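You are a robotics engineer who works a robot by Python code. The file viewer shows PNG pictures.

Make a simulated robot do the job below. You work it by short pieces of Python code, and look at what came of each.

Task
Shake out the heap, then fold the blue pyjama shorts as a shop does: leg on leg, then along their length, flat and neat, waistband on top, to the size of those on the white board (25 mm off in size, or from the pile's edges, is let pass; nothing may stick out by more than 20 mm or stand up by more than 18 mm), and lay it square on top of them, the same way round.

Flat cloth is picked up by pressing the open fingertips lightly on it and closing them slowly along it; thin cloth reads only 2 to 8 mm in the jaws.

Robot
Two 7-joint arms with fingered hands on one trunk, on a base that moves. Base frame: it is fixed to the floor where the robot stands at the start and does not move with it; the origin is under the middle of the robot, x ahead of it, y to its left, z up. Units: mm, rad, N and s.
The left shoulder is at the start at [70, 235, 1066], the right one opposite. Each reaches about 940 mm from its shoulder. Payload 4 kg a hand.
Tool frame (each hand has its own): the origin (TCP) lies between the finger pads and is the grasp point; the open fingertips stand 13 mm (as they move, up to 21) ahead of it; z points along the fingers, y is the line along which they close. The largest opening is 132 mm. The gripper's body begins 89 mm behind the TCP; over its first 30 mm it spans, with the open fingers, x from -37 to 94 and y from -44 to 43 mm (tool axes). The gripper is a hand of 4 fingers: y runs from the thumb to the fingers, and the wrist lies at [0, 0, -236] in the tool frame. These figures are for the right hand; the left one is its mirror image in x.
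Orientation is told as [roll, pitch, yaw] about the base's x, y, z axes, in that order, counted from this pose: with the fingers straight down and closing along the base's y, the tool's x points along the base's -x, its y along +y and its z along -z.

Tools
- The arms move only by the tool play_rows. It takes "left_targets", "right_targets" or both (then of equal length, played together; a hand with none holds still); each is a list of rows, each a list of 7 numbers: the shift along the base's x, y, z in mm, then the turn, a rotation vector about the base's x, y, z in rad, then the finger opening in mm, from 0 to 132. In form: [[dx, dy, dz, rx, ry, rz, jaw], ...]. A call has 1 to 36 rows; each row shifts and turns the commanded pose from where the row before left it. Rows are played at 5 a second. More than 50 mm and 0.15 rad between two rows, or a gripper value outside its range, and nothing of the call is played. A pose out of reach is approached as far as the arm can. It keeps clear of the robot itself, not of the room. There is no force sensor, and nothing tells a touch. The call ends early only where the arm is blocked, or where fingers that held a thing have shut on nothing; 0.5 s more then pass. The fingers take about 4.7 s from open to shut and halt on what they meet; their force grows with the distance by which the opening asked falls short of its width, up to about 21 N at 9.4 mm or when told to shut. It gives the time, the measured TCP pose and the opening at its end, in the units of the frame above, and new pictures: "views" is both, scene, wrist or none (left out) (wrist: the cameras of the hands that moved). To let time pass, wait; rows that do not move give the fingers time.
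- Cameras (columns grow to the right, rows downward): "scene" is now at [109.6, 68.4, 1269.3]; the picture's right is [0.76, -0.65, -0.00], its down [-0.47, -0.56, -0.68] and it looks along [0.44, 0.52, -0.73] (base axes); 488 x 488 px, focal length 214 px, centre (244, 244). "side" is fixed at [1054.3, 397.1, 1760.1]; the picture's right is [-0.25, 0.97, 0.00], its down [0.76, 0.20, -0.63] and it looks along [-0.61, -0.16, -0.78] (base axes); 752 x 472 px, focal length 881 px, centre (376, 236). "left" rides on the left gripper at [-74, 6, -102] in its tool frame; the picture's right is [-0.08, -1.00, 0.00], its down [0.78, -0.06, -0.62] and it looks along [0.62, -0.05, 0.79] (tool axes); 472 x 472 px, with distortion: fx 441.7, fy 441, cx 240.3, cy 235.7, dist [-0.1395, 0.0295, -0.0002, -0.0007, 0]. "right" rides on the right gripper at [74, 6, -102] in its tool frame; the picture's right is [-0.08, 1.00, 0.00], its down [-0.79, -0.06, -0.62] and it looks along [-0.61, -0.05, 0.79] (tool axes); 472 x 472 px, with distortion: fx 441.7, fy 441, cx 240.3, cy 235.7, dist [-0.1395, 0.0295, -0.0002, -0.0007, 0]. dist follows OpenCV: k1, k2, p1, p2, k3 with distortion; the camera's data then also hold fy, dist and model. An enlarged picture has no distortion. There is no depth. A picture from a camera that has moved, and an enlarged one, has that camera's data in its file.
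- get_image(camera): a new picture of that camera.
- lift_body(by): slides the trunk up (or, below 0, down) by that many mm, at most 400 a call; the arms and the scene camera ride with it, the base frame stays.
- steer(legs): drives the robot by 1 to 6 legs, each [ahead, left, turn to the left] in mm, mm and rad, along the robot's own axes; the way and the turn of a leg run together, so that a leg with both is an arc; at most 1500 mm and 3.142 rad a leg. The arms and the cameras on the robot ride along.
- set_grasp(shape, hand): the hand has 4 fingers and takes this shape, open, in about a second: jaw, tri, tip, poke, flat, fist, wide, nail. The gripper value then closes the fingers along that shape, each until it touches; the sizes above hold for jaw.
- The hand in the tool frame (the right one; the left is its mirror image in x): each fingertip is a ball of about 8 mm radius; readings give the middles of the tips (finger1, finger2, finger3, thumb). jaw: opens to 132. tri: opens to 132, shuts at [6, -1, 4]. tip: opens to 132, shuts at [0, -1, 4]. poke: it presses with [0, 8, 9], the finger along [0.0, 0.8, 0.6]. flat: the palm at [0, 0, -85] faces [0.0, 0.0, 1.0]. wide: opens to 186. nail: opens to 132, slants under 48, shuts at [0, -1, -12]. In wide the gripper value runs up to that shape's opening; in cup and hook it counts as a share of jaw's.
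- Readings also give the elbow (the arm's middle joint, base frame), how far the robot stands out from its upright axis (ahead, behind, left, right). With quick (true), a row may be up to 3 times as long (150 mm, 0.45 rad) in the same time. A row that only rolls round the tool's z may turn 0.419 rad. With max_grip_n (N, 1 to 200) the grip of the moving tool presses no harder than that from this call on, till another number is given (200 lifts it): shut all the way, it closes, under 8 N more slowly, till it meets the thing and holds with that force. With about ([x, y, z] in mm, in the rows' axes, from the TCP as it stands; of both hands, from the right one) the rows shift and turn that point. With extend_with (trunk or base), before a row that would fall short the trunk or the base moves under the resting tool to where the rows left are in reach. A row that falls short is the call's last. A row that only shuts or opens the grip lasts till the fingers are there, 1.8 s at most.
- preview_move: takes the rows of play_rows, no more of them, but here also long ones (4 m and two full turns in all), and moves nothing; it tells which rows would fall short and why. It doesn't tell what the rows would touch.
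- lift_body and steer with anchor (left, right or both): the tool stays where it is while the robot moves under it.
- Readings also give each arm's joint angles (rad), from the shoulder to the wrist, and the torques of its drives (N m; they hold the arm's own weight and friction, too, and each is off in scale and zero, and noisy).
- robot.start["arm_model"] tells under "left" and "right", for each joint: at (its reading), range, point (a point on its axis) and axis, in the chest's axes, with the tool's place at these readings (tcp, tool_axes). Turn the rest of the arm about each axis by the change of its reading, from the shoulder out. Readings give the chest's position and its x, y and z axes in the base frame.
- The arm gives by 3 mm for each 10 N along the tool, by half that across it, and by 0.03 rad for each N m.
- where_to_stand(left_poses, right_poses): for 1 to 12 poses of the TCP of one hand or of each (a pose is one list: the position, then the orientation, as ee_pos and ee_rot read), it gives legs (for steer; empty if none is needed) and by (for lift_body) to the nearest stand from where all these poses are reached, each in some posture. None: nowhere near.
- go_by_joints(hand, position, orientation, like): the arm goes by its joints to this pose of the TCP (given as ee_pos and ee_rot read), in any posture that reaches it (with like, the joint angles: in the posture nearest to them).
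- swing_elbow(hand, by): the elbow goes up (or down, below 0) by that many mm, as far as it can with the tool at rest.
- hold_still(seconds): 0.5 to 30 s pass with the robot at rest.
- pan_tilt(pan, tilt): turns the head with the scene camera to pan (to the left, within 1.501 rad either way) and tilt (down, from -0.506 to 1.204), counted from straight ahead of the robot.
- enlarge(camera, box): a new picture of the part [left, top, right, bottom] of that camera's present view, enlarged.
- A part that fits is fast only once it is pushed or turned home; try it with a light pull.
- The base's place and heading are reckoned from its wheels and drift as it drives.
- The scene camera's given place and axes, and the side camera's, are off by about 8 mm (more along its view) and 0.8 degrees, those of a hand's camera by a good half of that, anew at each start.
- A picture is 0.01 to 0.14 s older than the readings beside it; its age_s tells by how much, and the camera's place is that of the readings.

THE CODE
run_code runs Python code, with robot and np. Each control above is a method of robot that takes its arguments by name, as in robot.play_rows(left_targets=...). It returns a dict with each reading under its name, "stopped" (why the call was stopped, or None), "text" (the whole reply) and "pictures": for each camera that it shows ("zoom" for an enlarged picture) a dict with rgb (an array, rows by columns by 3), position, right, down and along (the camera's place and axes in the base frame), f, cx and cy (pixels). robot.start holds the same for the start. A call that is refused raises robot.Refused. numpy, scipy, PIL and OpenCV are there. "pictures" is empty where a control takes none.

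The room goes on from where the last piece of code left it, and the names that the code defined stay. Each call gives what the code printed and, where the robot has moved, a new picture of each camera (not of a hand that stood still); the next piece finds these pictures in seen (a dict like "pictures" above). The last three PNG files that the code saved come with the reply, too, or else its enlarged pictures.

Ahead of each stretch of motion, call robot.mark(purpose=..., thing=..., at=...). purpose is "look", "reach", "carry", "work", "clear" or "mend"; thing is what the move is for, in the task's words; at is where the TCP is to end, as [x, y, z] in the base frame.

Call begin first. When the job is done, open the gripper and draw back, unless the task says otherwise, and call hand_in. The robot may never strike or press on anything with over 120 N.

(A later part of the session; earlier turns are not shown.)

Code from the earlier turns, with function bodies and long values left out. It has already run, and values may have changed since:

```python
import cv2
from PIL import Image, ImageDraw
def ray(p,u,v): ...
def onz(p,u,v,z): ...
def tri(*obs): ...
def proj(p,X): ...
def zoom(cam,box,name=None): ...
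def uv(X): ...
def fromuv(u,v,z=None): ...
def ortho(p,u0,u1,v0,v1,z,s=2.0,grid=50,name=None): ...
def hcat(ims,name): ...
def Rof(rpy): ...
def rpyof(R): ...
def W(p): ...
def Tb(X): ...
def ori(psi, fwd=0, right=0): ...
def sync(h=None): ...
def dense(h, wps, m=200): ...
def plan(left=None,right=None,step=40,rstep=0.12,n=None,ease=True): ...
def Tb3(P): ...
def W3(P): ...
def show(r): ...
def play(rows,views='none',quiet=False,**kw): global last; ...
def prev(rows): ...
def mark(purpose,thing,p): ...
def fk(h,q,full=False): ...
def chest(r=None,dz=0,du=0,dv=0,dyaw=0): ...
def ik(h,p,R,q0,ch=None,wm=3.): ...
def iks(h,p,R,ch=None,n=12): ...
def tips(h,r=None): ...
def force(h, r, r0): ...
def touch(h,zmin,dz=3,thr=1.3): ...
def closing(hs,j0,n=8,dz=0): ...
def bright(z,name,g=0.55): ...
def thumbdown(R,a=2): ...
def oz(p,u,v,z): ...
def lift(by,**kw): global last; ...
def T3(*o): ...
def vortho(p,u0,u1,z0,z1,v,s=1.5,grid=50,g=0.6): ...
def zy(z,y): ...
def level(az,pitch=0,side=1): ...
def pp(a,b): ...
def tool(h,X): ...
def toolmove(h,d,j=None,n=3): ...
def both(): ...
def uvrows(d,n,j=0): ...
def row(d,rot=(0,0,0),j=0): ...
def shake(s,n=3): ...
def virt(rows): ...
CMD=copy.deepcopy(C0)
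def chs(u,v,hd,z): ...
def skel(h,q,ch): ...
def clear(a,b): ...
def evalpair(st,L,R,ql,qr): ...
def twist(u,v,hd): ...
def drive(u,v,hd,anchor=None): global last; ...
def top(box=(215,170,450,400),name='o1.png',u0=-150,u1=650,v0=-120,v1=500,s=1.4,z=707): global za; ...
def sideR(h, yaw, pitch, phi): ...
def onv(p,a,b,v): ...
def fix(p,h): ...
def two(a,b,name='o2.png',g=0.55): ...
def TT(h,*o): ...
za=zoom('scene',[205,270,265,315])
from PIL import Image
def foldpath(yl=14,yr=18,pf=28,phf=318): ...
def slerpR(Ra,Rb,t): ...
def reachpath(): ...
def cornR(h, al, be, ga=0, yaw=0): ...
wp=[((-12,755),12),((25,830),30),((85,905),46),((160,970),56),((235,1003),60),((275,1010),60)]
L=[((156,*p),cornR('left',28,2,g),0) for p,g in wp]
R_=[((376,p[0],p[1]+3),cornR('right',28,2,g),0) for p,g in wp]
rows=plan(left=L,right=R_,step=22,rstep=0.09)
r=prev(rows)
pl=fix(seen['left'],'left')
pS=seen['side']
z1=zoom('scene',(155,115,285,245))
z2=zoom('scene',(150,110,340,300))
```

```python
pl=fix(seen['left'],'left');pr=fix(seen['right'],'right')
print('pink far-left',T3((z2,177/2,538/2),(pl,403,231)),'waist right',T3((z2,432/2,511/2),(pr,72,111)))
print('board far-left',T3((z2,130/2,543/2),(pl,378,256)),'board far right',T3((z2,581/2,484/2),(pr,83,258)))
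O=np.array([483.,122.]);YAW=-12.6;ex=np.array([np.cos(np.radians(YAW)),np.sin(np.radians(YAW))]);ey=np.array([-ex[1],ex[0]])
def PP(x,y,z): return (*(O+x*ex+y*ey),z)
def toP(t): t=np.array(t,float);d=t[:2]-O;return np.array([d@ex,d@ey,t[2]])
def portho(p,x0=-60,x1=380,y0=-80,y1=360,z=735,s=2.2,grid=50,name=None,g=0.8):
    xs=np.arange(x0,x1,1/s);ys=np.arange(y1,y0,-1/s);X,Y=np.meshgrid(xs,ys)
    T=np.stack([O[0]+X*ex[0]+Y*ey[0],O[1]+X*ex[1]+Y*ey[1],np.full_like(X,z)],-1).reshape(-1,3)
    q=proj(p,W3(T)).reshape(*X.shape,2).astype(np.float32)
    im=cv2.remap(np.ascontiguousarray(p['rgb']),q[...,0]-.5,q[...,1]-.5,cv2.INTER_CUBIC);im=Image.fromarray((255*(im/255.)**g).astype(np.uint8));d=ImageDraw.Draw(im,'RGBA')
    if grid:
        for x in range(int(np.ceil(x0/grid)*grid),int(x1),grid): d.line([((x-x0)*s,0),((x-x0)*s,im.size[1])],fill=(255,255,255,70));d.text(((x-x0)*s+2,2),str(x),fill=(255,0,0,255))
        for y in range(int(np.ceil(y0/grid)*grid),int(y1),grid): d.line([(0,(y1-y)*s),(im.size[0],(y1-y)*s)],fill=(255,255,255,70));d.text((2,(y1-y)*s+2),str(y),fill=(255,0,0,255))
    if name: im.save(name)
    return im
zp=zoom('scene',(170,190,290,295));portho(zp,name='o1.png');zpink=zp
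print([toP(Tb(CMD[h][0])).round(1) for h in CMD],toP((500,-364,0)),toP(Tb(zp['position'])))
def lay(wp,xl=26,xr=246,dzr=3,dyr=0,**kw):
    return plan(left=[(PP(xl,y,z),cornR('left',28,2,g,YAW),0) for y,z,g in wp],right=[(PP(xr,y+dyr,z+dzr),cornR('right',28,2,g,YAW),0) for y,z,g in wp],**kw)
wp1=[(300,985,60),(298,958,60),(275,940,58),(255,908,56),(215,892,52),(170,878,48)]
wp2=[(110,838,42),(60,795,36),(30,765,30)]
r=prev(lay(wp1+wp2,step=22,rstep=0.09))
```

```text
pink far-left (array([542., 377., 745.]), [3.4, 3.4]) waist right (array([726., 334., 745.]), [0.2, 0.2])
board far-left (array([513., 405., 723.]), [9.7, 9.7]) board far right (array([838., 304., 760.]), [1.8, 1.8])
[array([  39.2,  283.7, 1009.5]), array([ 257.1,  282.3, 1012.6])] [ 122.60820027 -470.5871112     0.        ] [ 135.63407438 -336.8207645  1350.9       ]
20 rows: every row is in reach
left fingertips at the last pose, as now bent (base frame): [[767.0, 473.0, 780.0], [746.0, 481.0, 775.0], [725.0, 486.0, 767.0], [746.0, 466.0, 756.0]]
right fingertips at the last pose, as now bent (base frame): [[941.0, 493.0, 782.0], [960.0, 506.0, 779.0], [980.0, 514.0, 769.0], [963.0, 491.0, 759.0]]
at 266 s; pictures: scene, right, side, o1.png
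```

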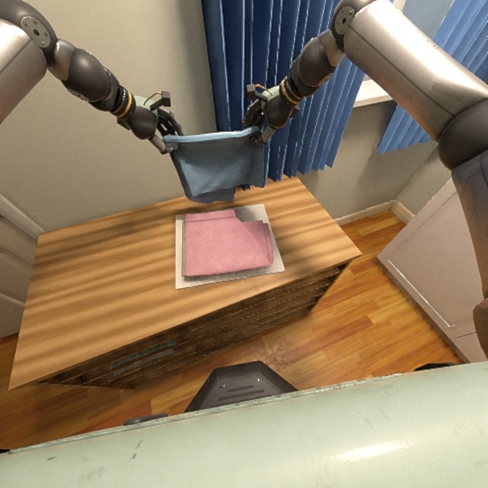

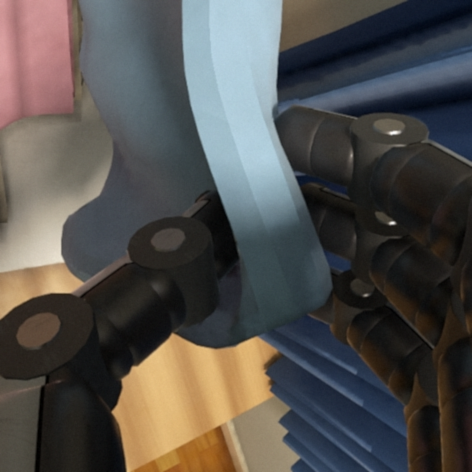

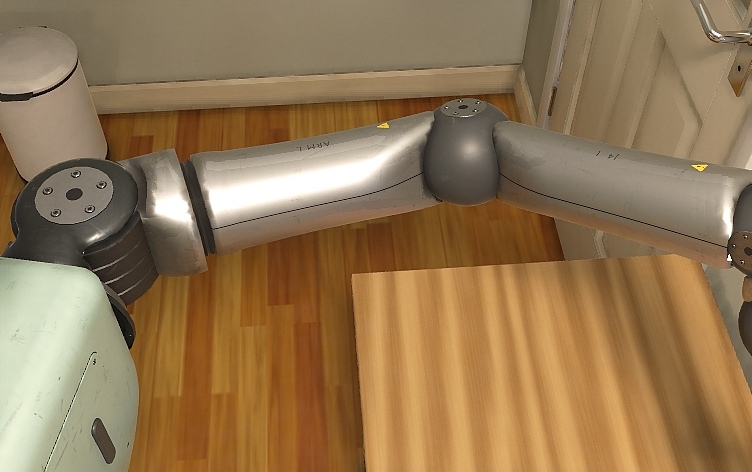

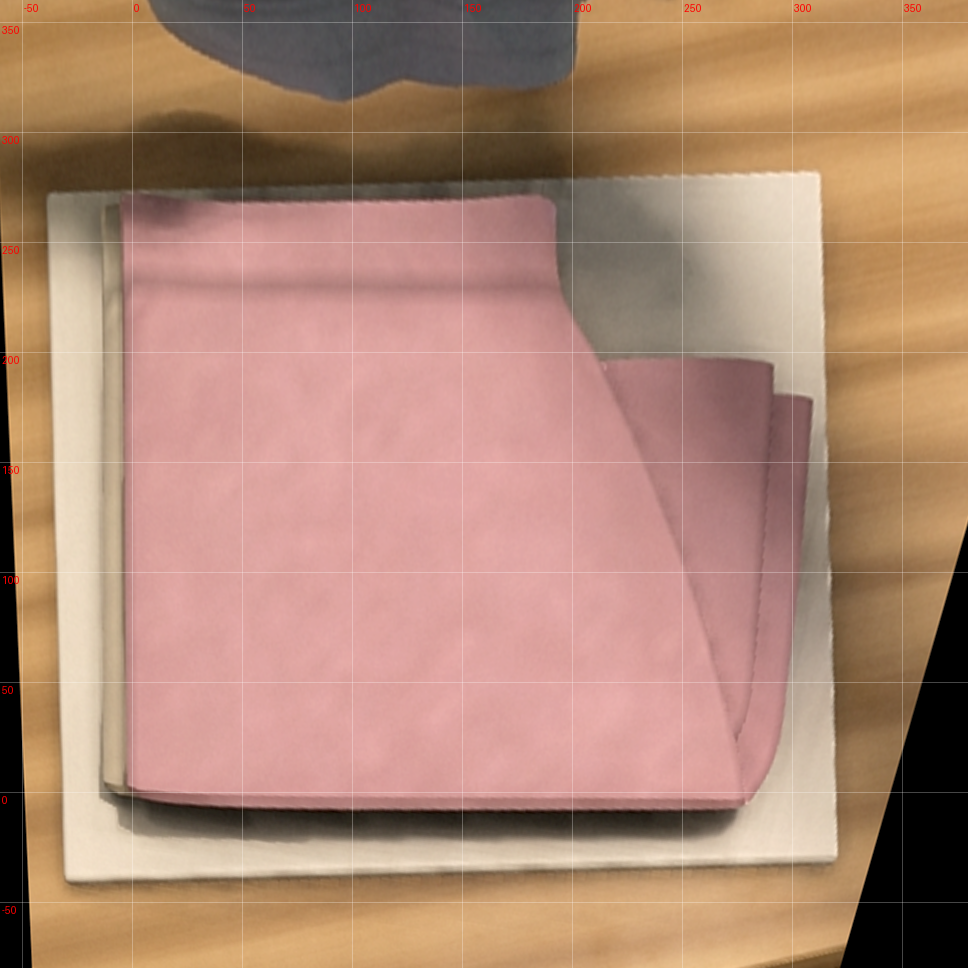

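```python
a=robot.get_image(camera='right');b=robot.get_image(camera='left')
print(a['text'][:1500])
hcat([Image.fromarray(x) for x in (pr['rgb'],seen['right']['rgb'],a['pictures']['right']['rgb'])],'o1.png')
hcat([Image.fromarray(x) for x in (pl['rgb'],b['pictures']['left']['rgb'])],'o2.png')
z3=zoom('scene',(155,115,285,245));bright(z3,'o3.png',0.6)
```

```text
taken
at 266 s; pictures: o1.png, o2.png, o3.png
```

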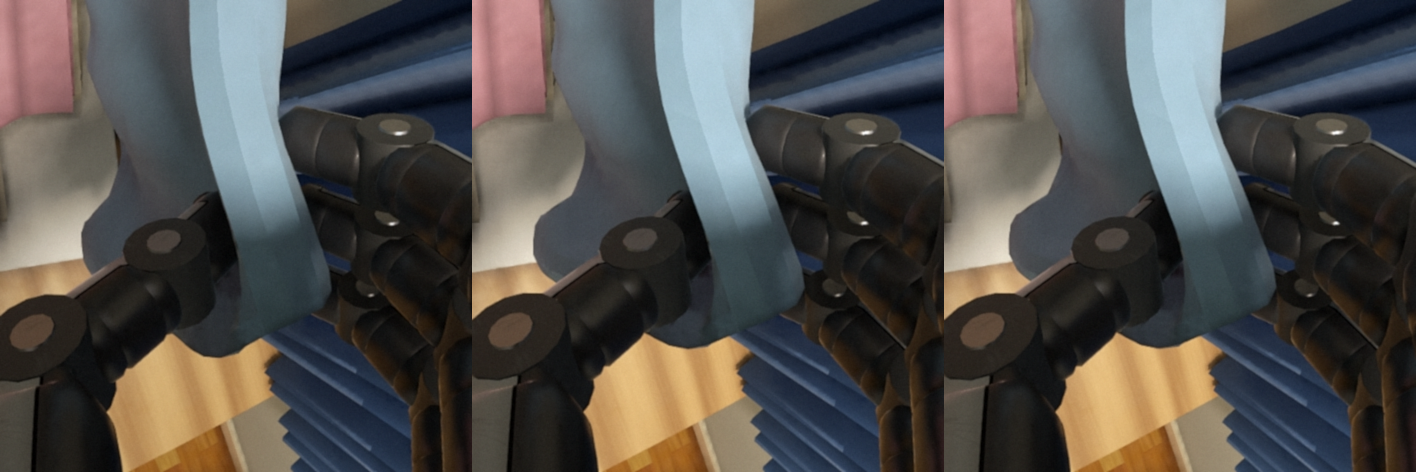

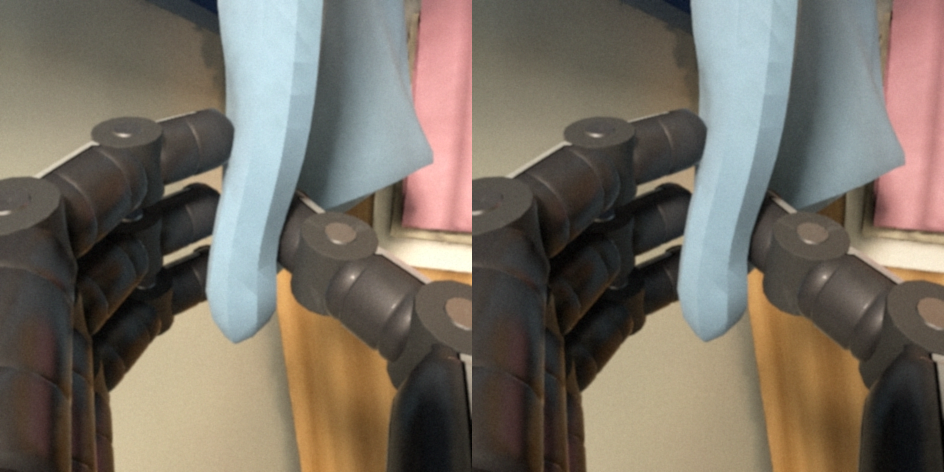

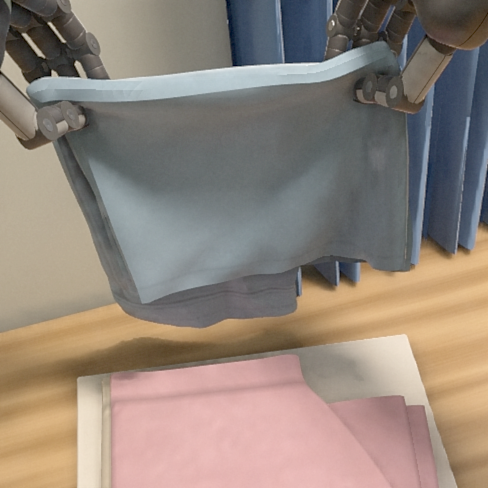

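```python
wp1=[(301,988,60),(300,960,60),(278,944,58),(258,915,56),(218,898,52),(172,884,48)]
rows=lay(wp1,xl=26,xr=244,step=22,rstep=0.09);r=prev(rows)
if 'every row' in r['text']:
    mark('carry','blue pyjama shorts: onto the pile on the white board',PP(244,26,765))
    play(rows)
    z3=zoom('scene',(155,150,295,290));Image.fromarray((255*(z3['rgb']/255.)**0.65).astype(np.uint8)).resize((976,976),Image.BICUBIC).save('o1.png')
```

```text
12 rows: every row is in reach
left fingertips at the last pose, as now bent (base frame): [[751.0, 618.0, 898.0], [730.0, 624.0, 890.0], [709.0, 626.0, 880.0], [731.0, 604.0, 876.0]]
right fingertips at the last pose, as now bent (base frame): [[923.0, 637.0, 899.0], [942.0, 649.0, 894.0], [962.0, 654.0, 883.0], [946.0, 629.0, 880.0]]
t 269.2 stopped None ["left joints allow a turn about the tool's z of: [5.411, -1.047]", "right joints allow a turn about the tool's z of: [1.047, -5.411]"]
left [545.2 283.1 884.2] err [-0.7 -1.1  0.2] rerr 0.002 w 11.8 q [ 1.13  0.86 -1.18  1.91 -0.85 -0.4   2.09] elb [  99.   35. 1066.]
   tips [[-23.0, 12.6, 4.3], [0.0, 14.6, 5.2], [24.0, 11.3, 4.4], [-0.3, -9.9, 2.0]] tq [18.92, 2.44, 10.83, 2.36, 1.43, -0.16, -0.14]
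right [757.5 235.7 887.4] err [-1.1 -0.9  0.4] rerr 0.006 w 7.7 q [ 1.18  0.91 -1.22  1.9  -0.83 -0.35  2.08] elb [1043. -189. 1078.]
   tips [[23.4, 11.3, 4.8], [0.5, 15.3, 5.8], [-23.4, 8.6, 4.2], [-0.3, -10.7, 1.9]] tq [18.17, 2.81, 9.96, 2.39, 1.37, -0.12, 0.03]
chest [ 501.  -360.8 1159.5] hd 76.8
at 269 s; pictures: scene, right, left, side, o1.png
```

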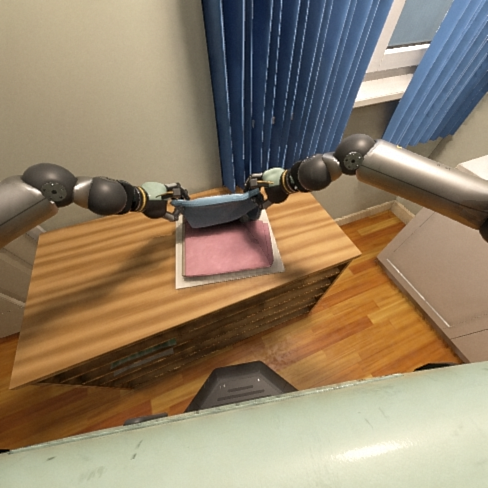

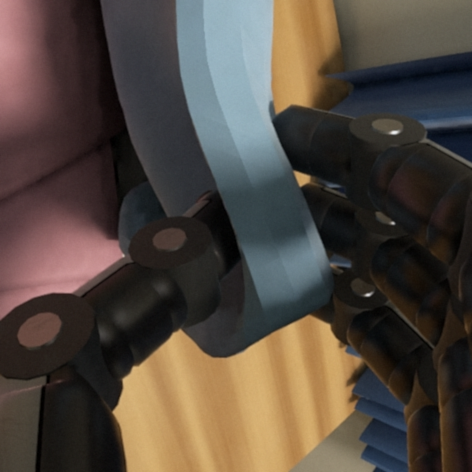

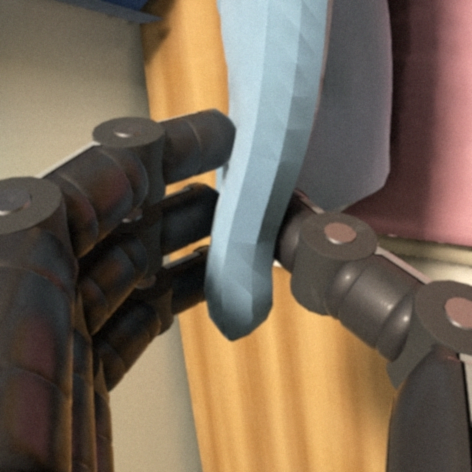

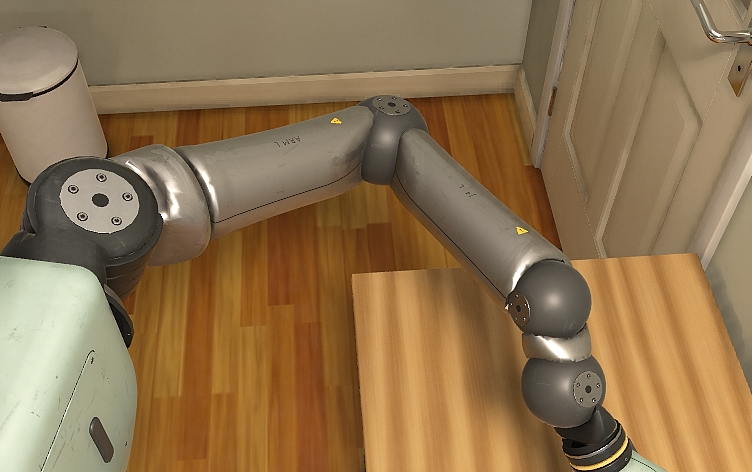

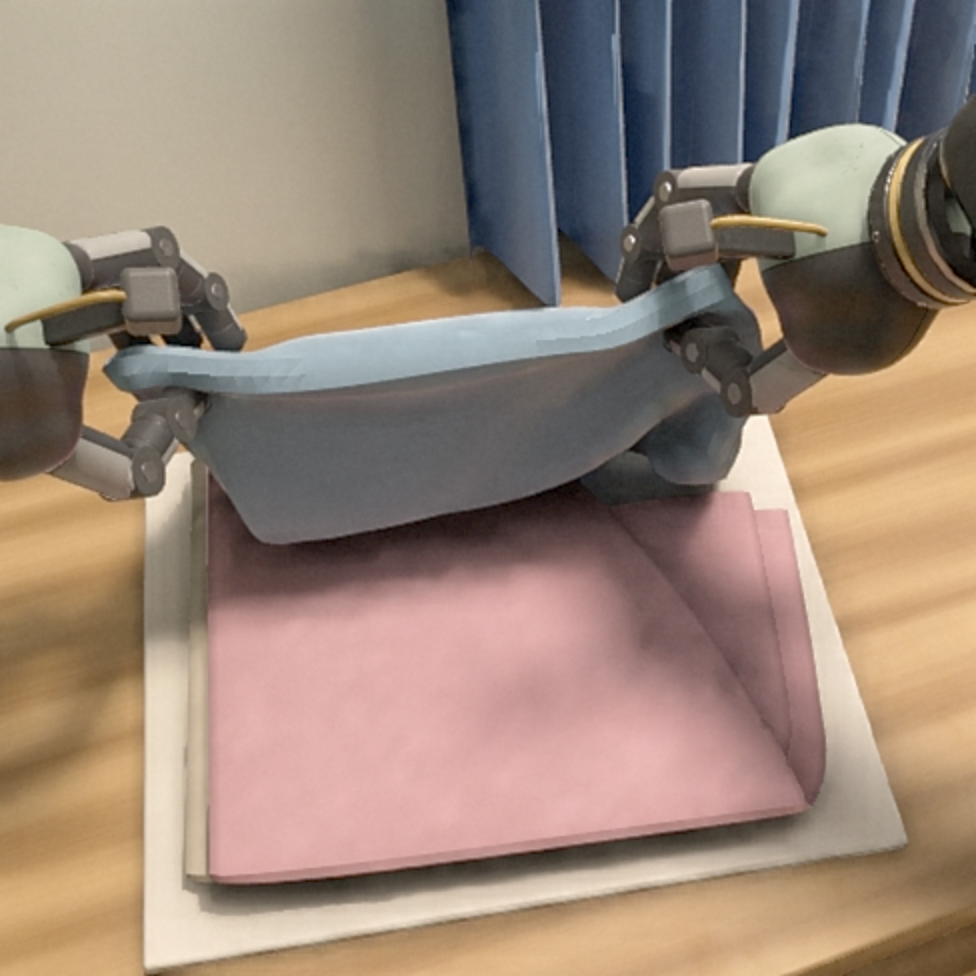

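```python
za_=zoom('scene',(225,195,275,245));zb=zoom('right',(60,110,240,290));zc=zoom('left',(280,60,460,240));zd=zoom('scene',(170,195,220,245))
two(za_,zb,'o1.png',g=0.5);two(zd,zc,'o2.png',g=0.5)
```

```text
at 269 s; pictures: o1.png, o2.png
```

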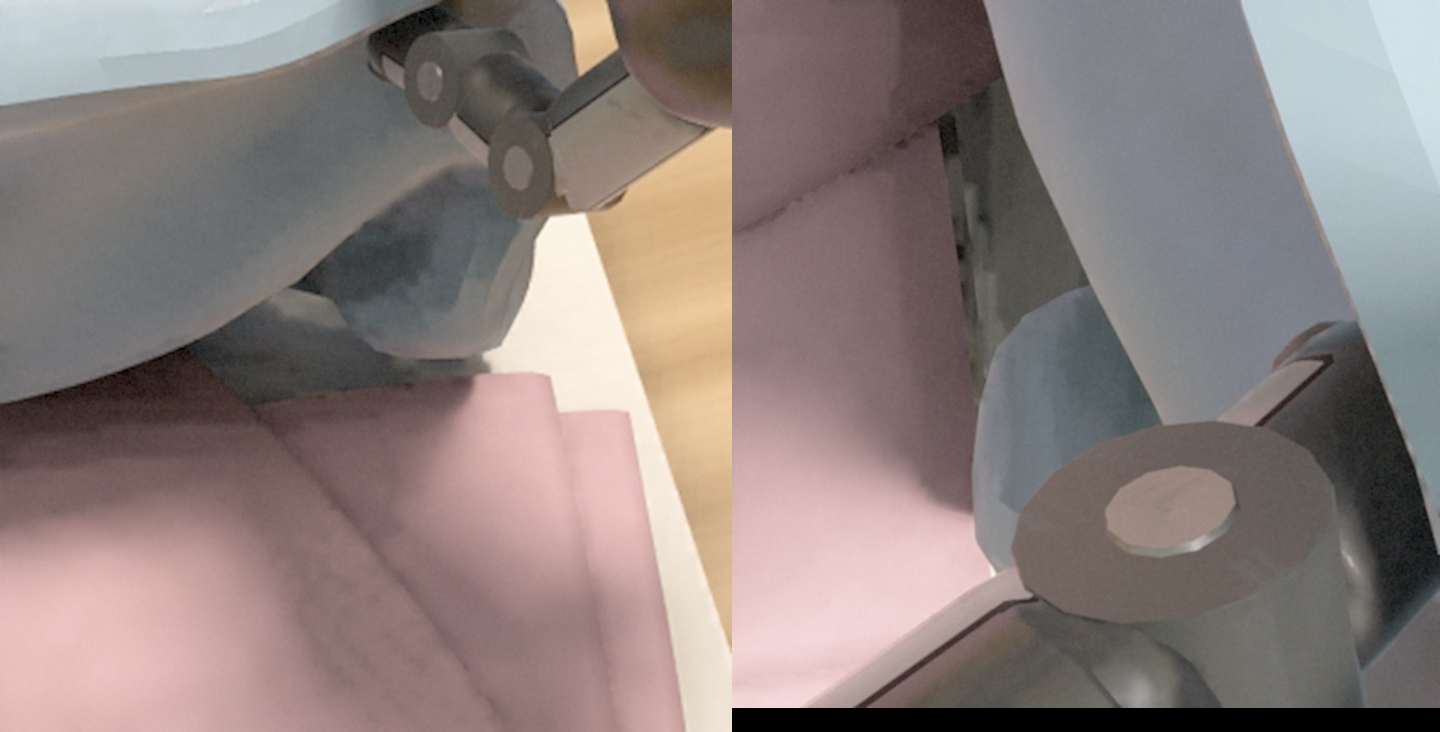

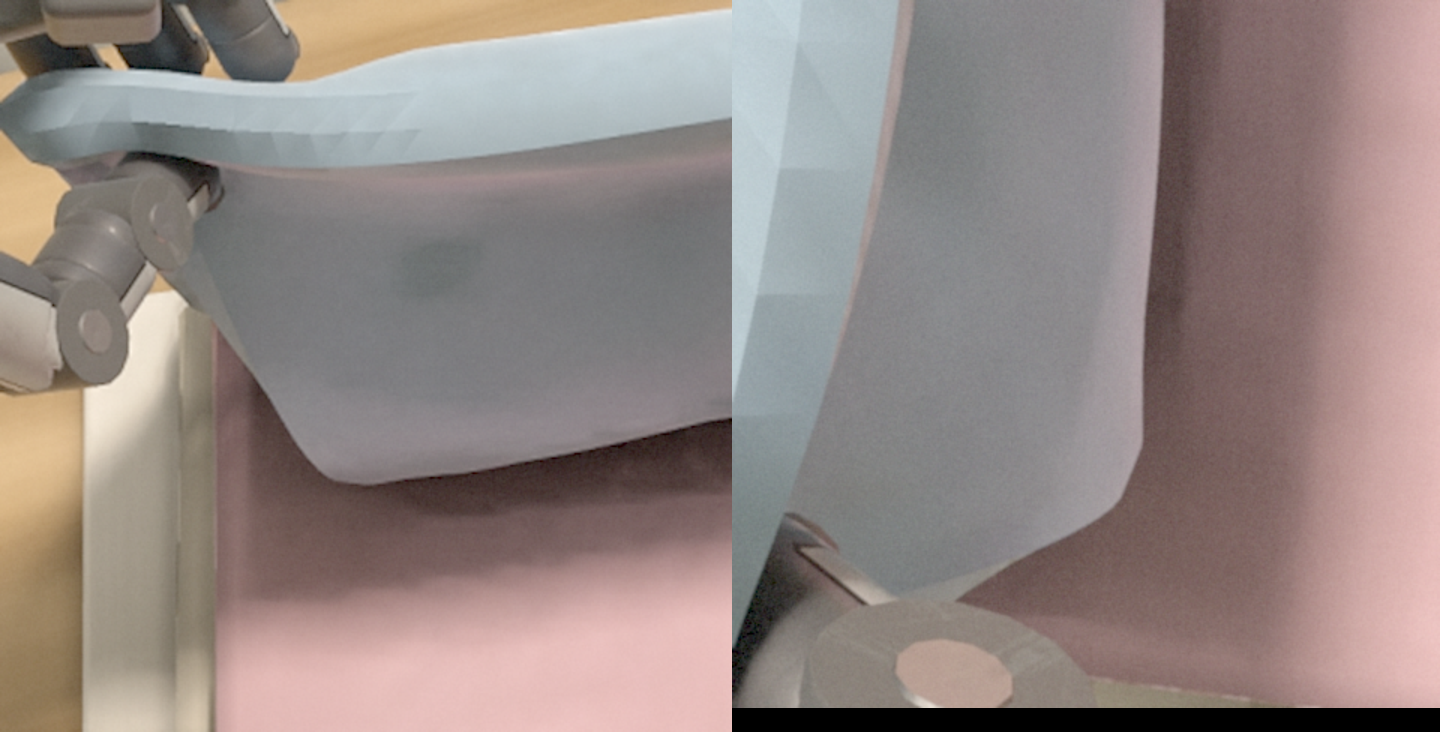

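```python
wp2=[(112,858,42),(66,818,36),(36,782,32)]
rows=lay(wp2,xl=26,xr=244,step=16,rstep=0.08);r=prev(rows)
if 'every row' in r['text']:
    play(rows)
    zp=zoom('scene',(165,185,295,300));portho(zp,name='o1.png',z=748);Image.fromarray((255*(zp['rgb']/255.)**0.75).astype(np.uint8)).resize((976,976),Image.BICUBIC).save('o2.png')
```

```text
13 rows: every row is in reach
left fingertips at the last pose, as now bent (base frame): [[767.0, 478.0, 796.0], [746.0, 487.0, 791.0], [724.0, 491.0, 783.0], [746.0, 471.0, 773.0]]
right fingertips at the last pose, as now bent (base frame): [[938.0, 498.0, 798.0], [956.0, 512.0, 795.0], [977.0, 519.0, 785.0], [961.0, 496.0, 776.0]]
t 272.6 stopped None ["left joints allow a turn about the tool's z of: [4.363, -1.745]", "right joints allow a turn about the tool's z of: [1.745, -4.363]"]
left [514.6 149.8 782.2] err [-1.6 -1.6  0.2] rerr 0.006 w 11.5 q [ 0.6   1.06 -1.42  2.23  0.23 -0.65  1.23] elb [ 32. -67. 999.]
   tips [[-23.0, 12.6, 4.3], [0.0, 14.6, 5.2], [24.0, 11.3, 4.4], [-0.3, -9.9, 2.0]] tq [9.95, 5.63, 7.4, 6.95, 1.46, 0.4, -0.07]
right [728.2 103.6 786. ] err [-0.8 -0.3  1. ] rerr 0.006 w 7.7 q [ 0.64  1.12 -1.43  2.23  0.18 -0.59  1.28] elb [1061. -308. 1016.]
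   tips [[22.3, 11.6, 3.8], [0.5, 15.3, 5.8], [-23.4, 8.6, 4.2], [0.7, -9.2, 2.2]] tq [9.76, 6.51, 6.42, 6.85, 1.38, 0.5, 0.08]
chest [ 500.7 -362.4 1158.3] hd 76.8
at 273 s; pictures: scene, right, left, side, o1.png, o2.png
```

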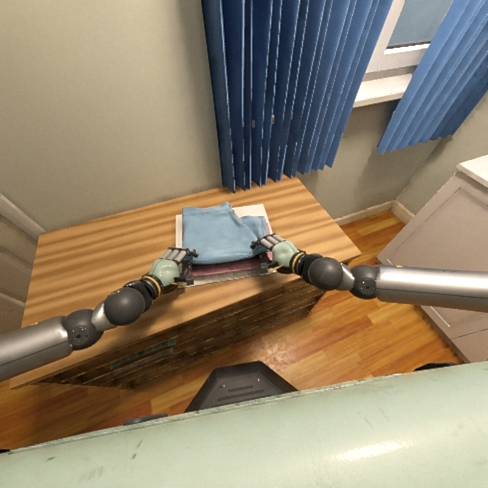

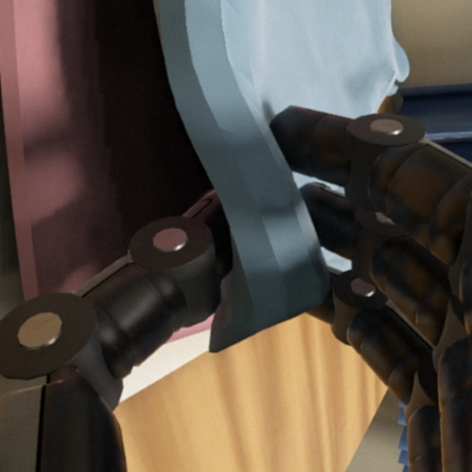

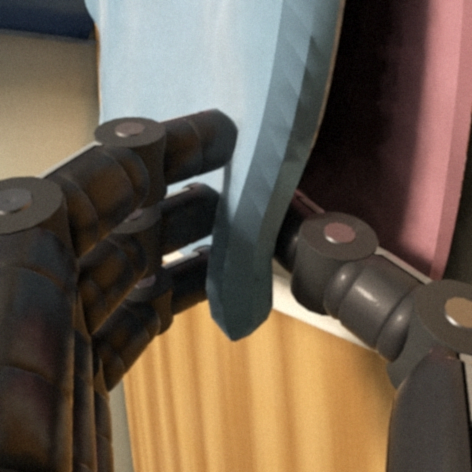

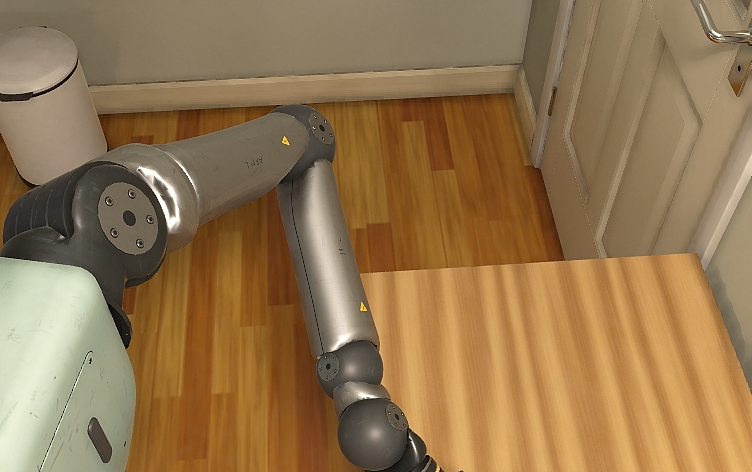

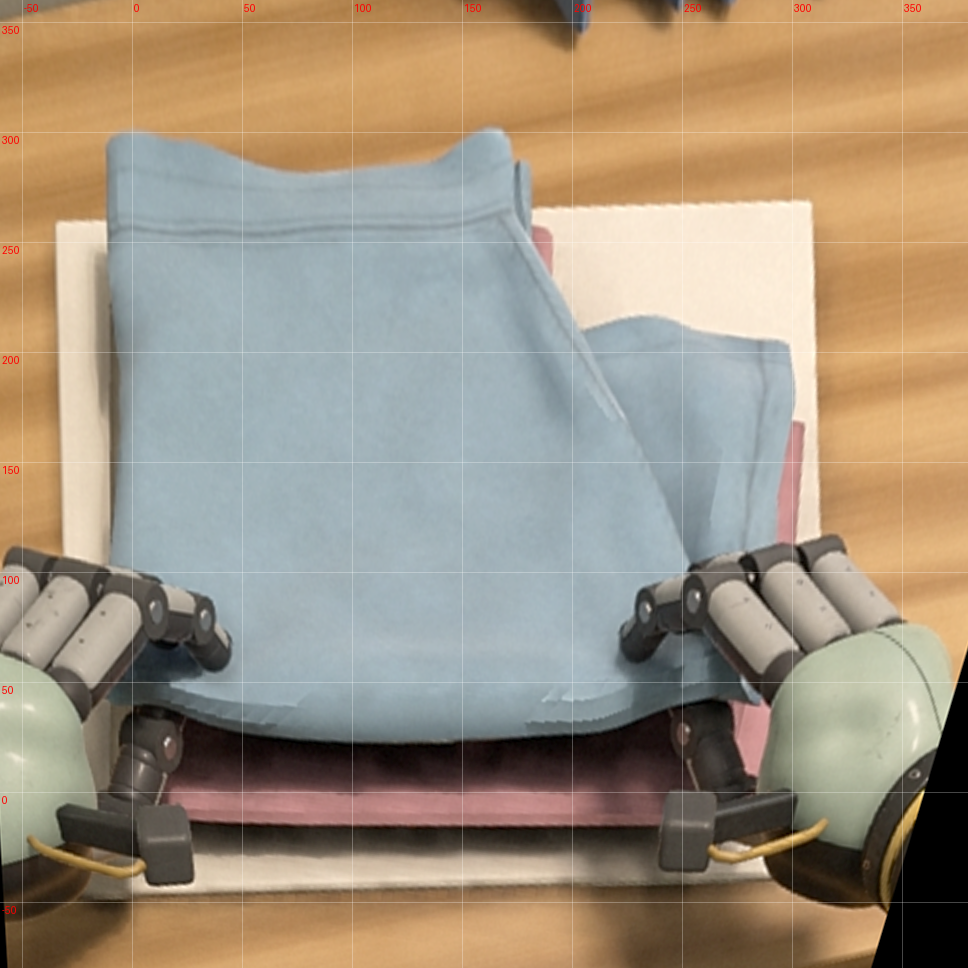

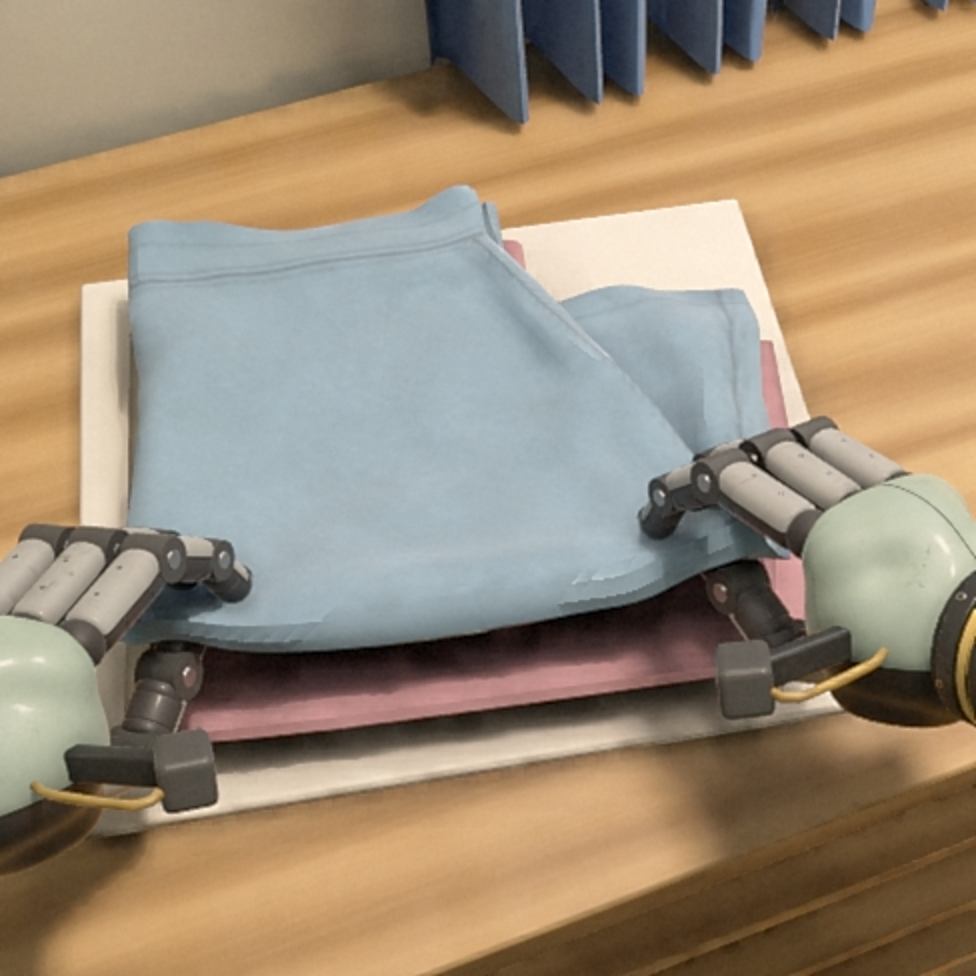

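```python
pl=fix(seen['left'],'left');pr=fix(seen['right'],'right')
def onP(p,a,b,axis,val):
    o,d=ray(p,a,b);o2=toP(Tb(o));d2=toP(Tb(o+d))-o2;return (o2+d2*(val-o2[axis])/d2[axis]).round(1)
print('cams',toP(Tb(pl['position'])).round(),toP(Tb(pr['position'])).round())
q=proj(zpink,W(PP(-3,2,735))[None])[0]
X,e=tri((zpink,*q),(pl,431,276));print('corner',toP(Tb(X)).round(1),e)
for y in(0,-5):print(y,onP(pl,445,150,1,y),onP(pl,455,30,1,y),onP(pr,24,240,1,y),onP(pr,15,60,1,y))
two(zoom('left',(250,100,472,322)),zoom('right',(0,120,240,360)),'o1.png',g=0.5)
```

```text
cams [ 44. -66. 856.] [224. -68. 856.]
corner [-88.8 212.  354. ] [0.3, 0.3]
0 [ 49.1   0.  738.7] [ 82.2   0.  738.9] [245.9   0.  720.6] [191.2   0.  726.7]
-5 [ 48.7  -5.  747.7] [ 79.2  -5.  747.9] [244.3  -5.  730.6] [193.6  -5.  736.2]
at 273 s; pictures: o1.png
```

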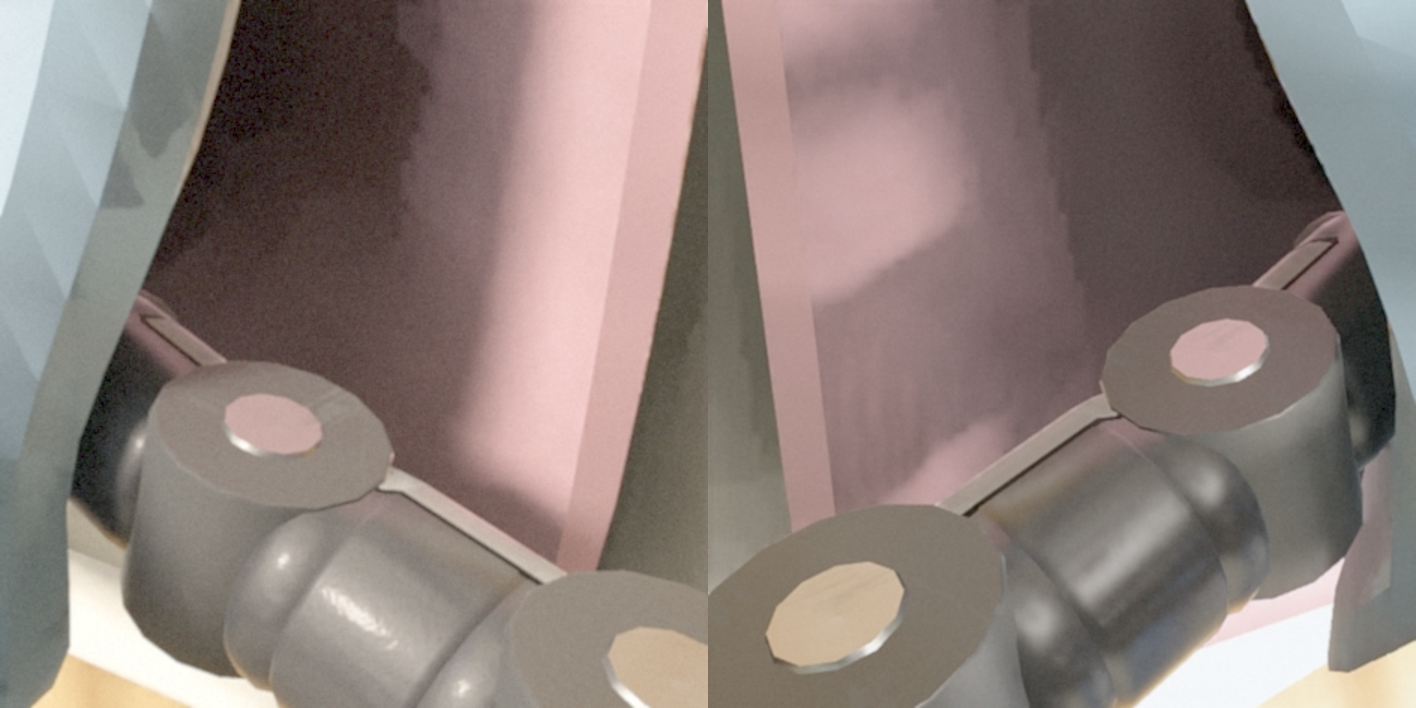

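```python
rows=lay([(24.5,771,30)],xl=28,xr=246,dzr=1,step=7,rstep=0.08)
play(rows)
zp=zoom('scene',(165,185,295,300));portho(zp,name='o1.png',z=748)
```

```text
t 274.4 stopped None ["left joints allow a turn about the tool's z of: [4.189, -1.92]", "right joints allow a turn about the tool's z of: [1.92, -4.189]"]
left [514.3 138.9 771.5] err [-1.4 -0.9  0.5] rerr 0.007 w 11.5 q [ 0.54  1.04 -1.44  2.22  0.35 -0.62  1.12] elb [ 33. -76. 987.]
   tips [[-23.0, 12.6, 4.3], [0.0, 14.6, 5.2], [24.0, 11.3, 4.4], [-0.3, -9.9, 2.0]] tq [9.88, 6.54, 6.92, 7.12, 1.34, 0.56, -0.09]
right [728.   90.8 772.9] err [-0.4 -1.4  0.9] rerr 0.005 w 7.7 q [ 0.6   1.12 -1.49  2.22  0.33 -0.56  1.17] elb [1059. -315. 1010.]
   tips [[22.3, 11.6, 3.8], [0.5, 15.3, 5.8], [-23.4, 8.6, 4.2], [0.7, -9.2, 2.2]] tq [9.07, 7.4, 6.04, 7.05, 1.4, 0.63, -0.01]
chest [ 500.7 -362.4 1157.7] hd 76.8
at 274 s; pictures: scene, right, left, side, o1.png
```

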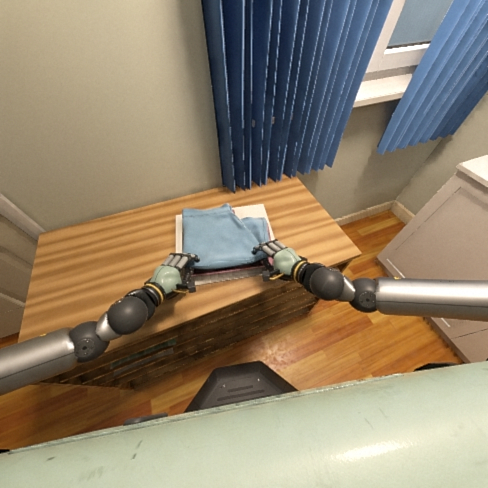

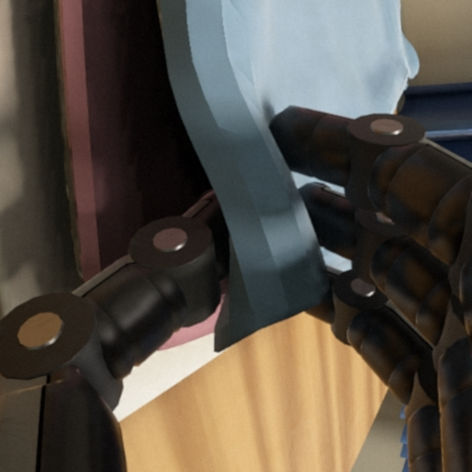

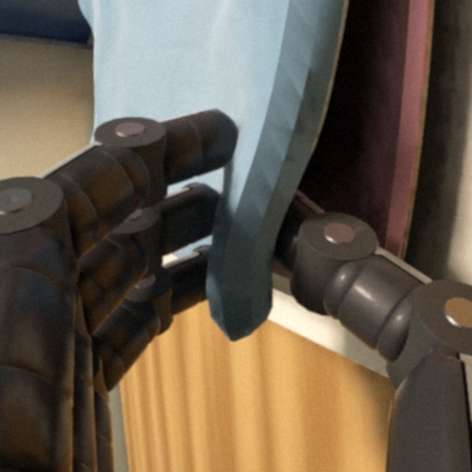

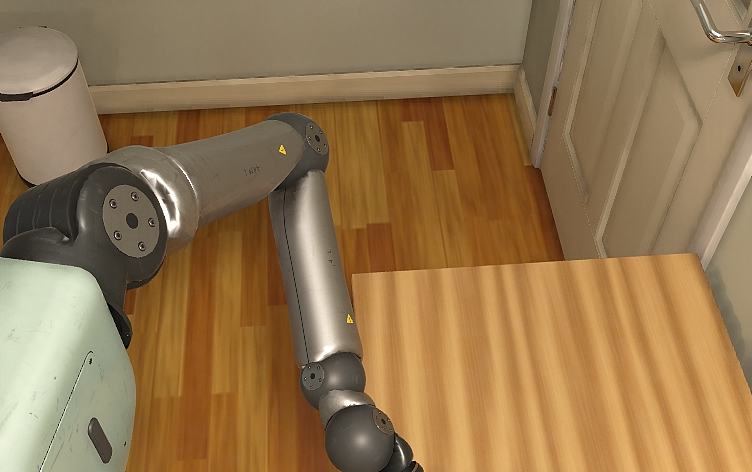

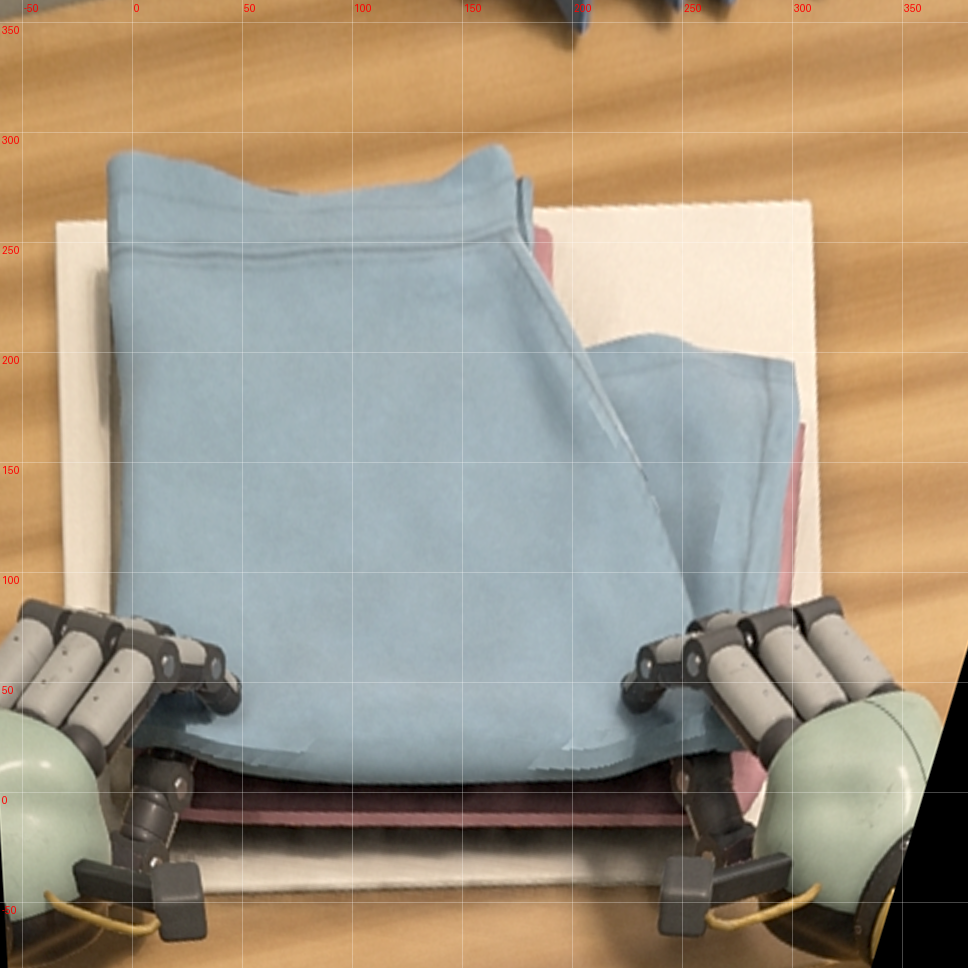

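```python
def prow(d,j): return row((*(d[0]*ex+d[1]*ey),d[2]),j=j)
mark('clear','blue pyjama shorts: let go of the fold',PP(282,-45,785))
play({'left':np.array([prow((0,-2,0),8),prow((0,-1,0),14),prow((0,0,0),20),prow((0,0,0),26)]),'right':np.array([prow((0,-2,0),8),prow((0,-1,0),14),prow((0,0,0),20),prow((0,0,0),26)])},quiet=True)
L=[(PP(12,-10,770),cornR('left',28,2,28,YAW),38),(PP(-4,-48,778),cornR('left',28,2,26,YAW),48)]
R_=[(PP(262,-10,771),cornR('right',28,2,28,YAW),38),(PP(280,-48,779),cornR('right',28,2,26,YAW),48)]
rows=plan(left=L,right=R_,step=12,rstep=0.1);r=prev(rows)
play(rows)
zp=zoom('scene',(165,185,295,300));portho(zp,name='o1.png',z=748);Image.fromarray((255*(zp['rgb']/255.)**0.75).astype(np.uint8)).resize((976,976),Image.BICUBIC).save('o2.png')
```

```text
9 rows: every row is in reach
left fingertips at the last pose, as now bent (base frame): [[746.0, 395.0, 799.0], [725.0, 402.0, 794.0], [704.0, 410.0, 790.0], [726.0, 381.0, 756.0]]
right fingertips at the last pose, as now bent (base frame): [[983.0, 422.0, 801.0], [1001.0, 434.0, 796.0], [1021.0, 446.0, 791.0], [1005.0, 413.0, 757.0]]
t 278.4 stopped None ["left joints allow a turn about the tool's z of: [3.84, -2.094]", "right joints allow a turn about the tool's z of: [2.094, -3.84]"]
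left [467.6  74.7 778.1] err [-1.  -1.3  0.1] rerr 0.002 w 47.0 q [ 0.33  1.17 -1.51  2.36  0.68 -0.47  0.82] elb [  -2. -122. 1003.]
   tips [[-23.6, 31.8, 5.6], [0.1, 32.0, 5.5], [23.2, 31.9, 6.1], [0.6, -33.0, 3.9]] tq [6.42, 7.36, 5.36, 7.56, 1.11, 0.66, -0.09]
right [744.4  12.4 779.4] err [-1.4 -1.7  0.4] rerr 0.003 w 46.6 q [ 0.39  1.26 -1.56  2.35  0.64 -0.41  0.9 ] elb [1070. -370. 1032.]
   tips [[22.7, 31.8, 4.2], [0.1, 32.8, 4.3], [-23.7, 31.9, 6.7], [0.5, -32.8, 3.4]] tq [6.27, 8.62, 4.54, 7.55, 1.15, 0.77, 0.02]
chest [ 500.6 -363.4 1157.7] hd 76.8
at 278 s; pictures: scene, right, left, side, o1.png, o2.png
```

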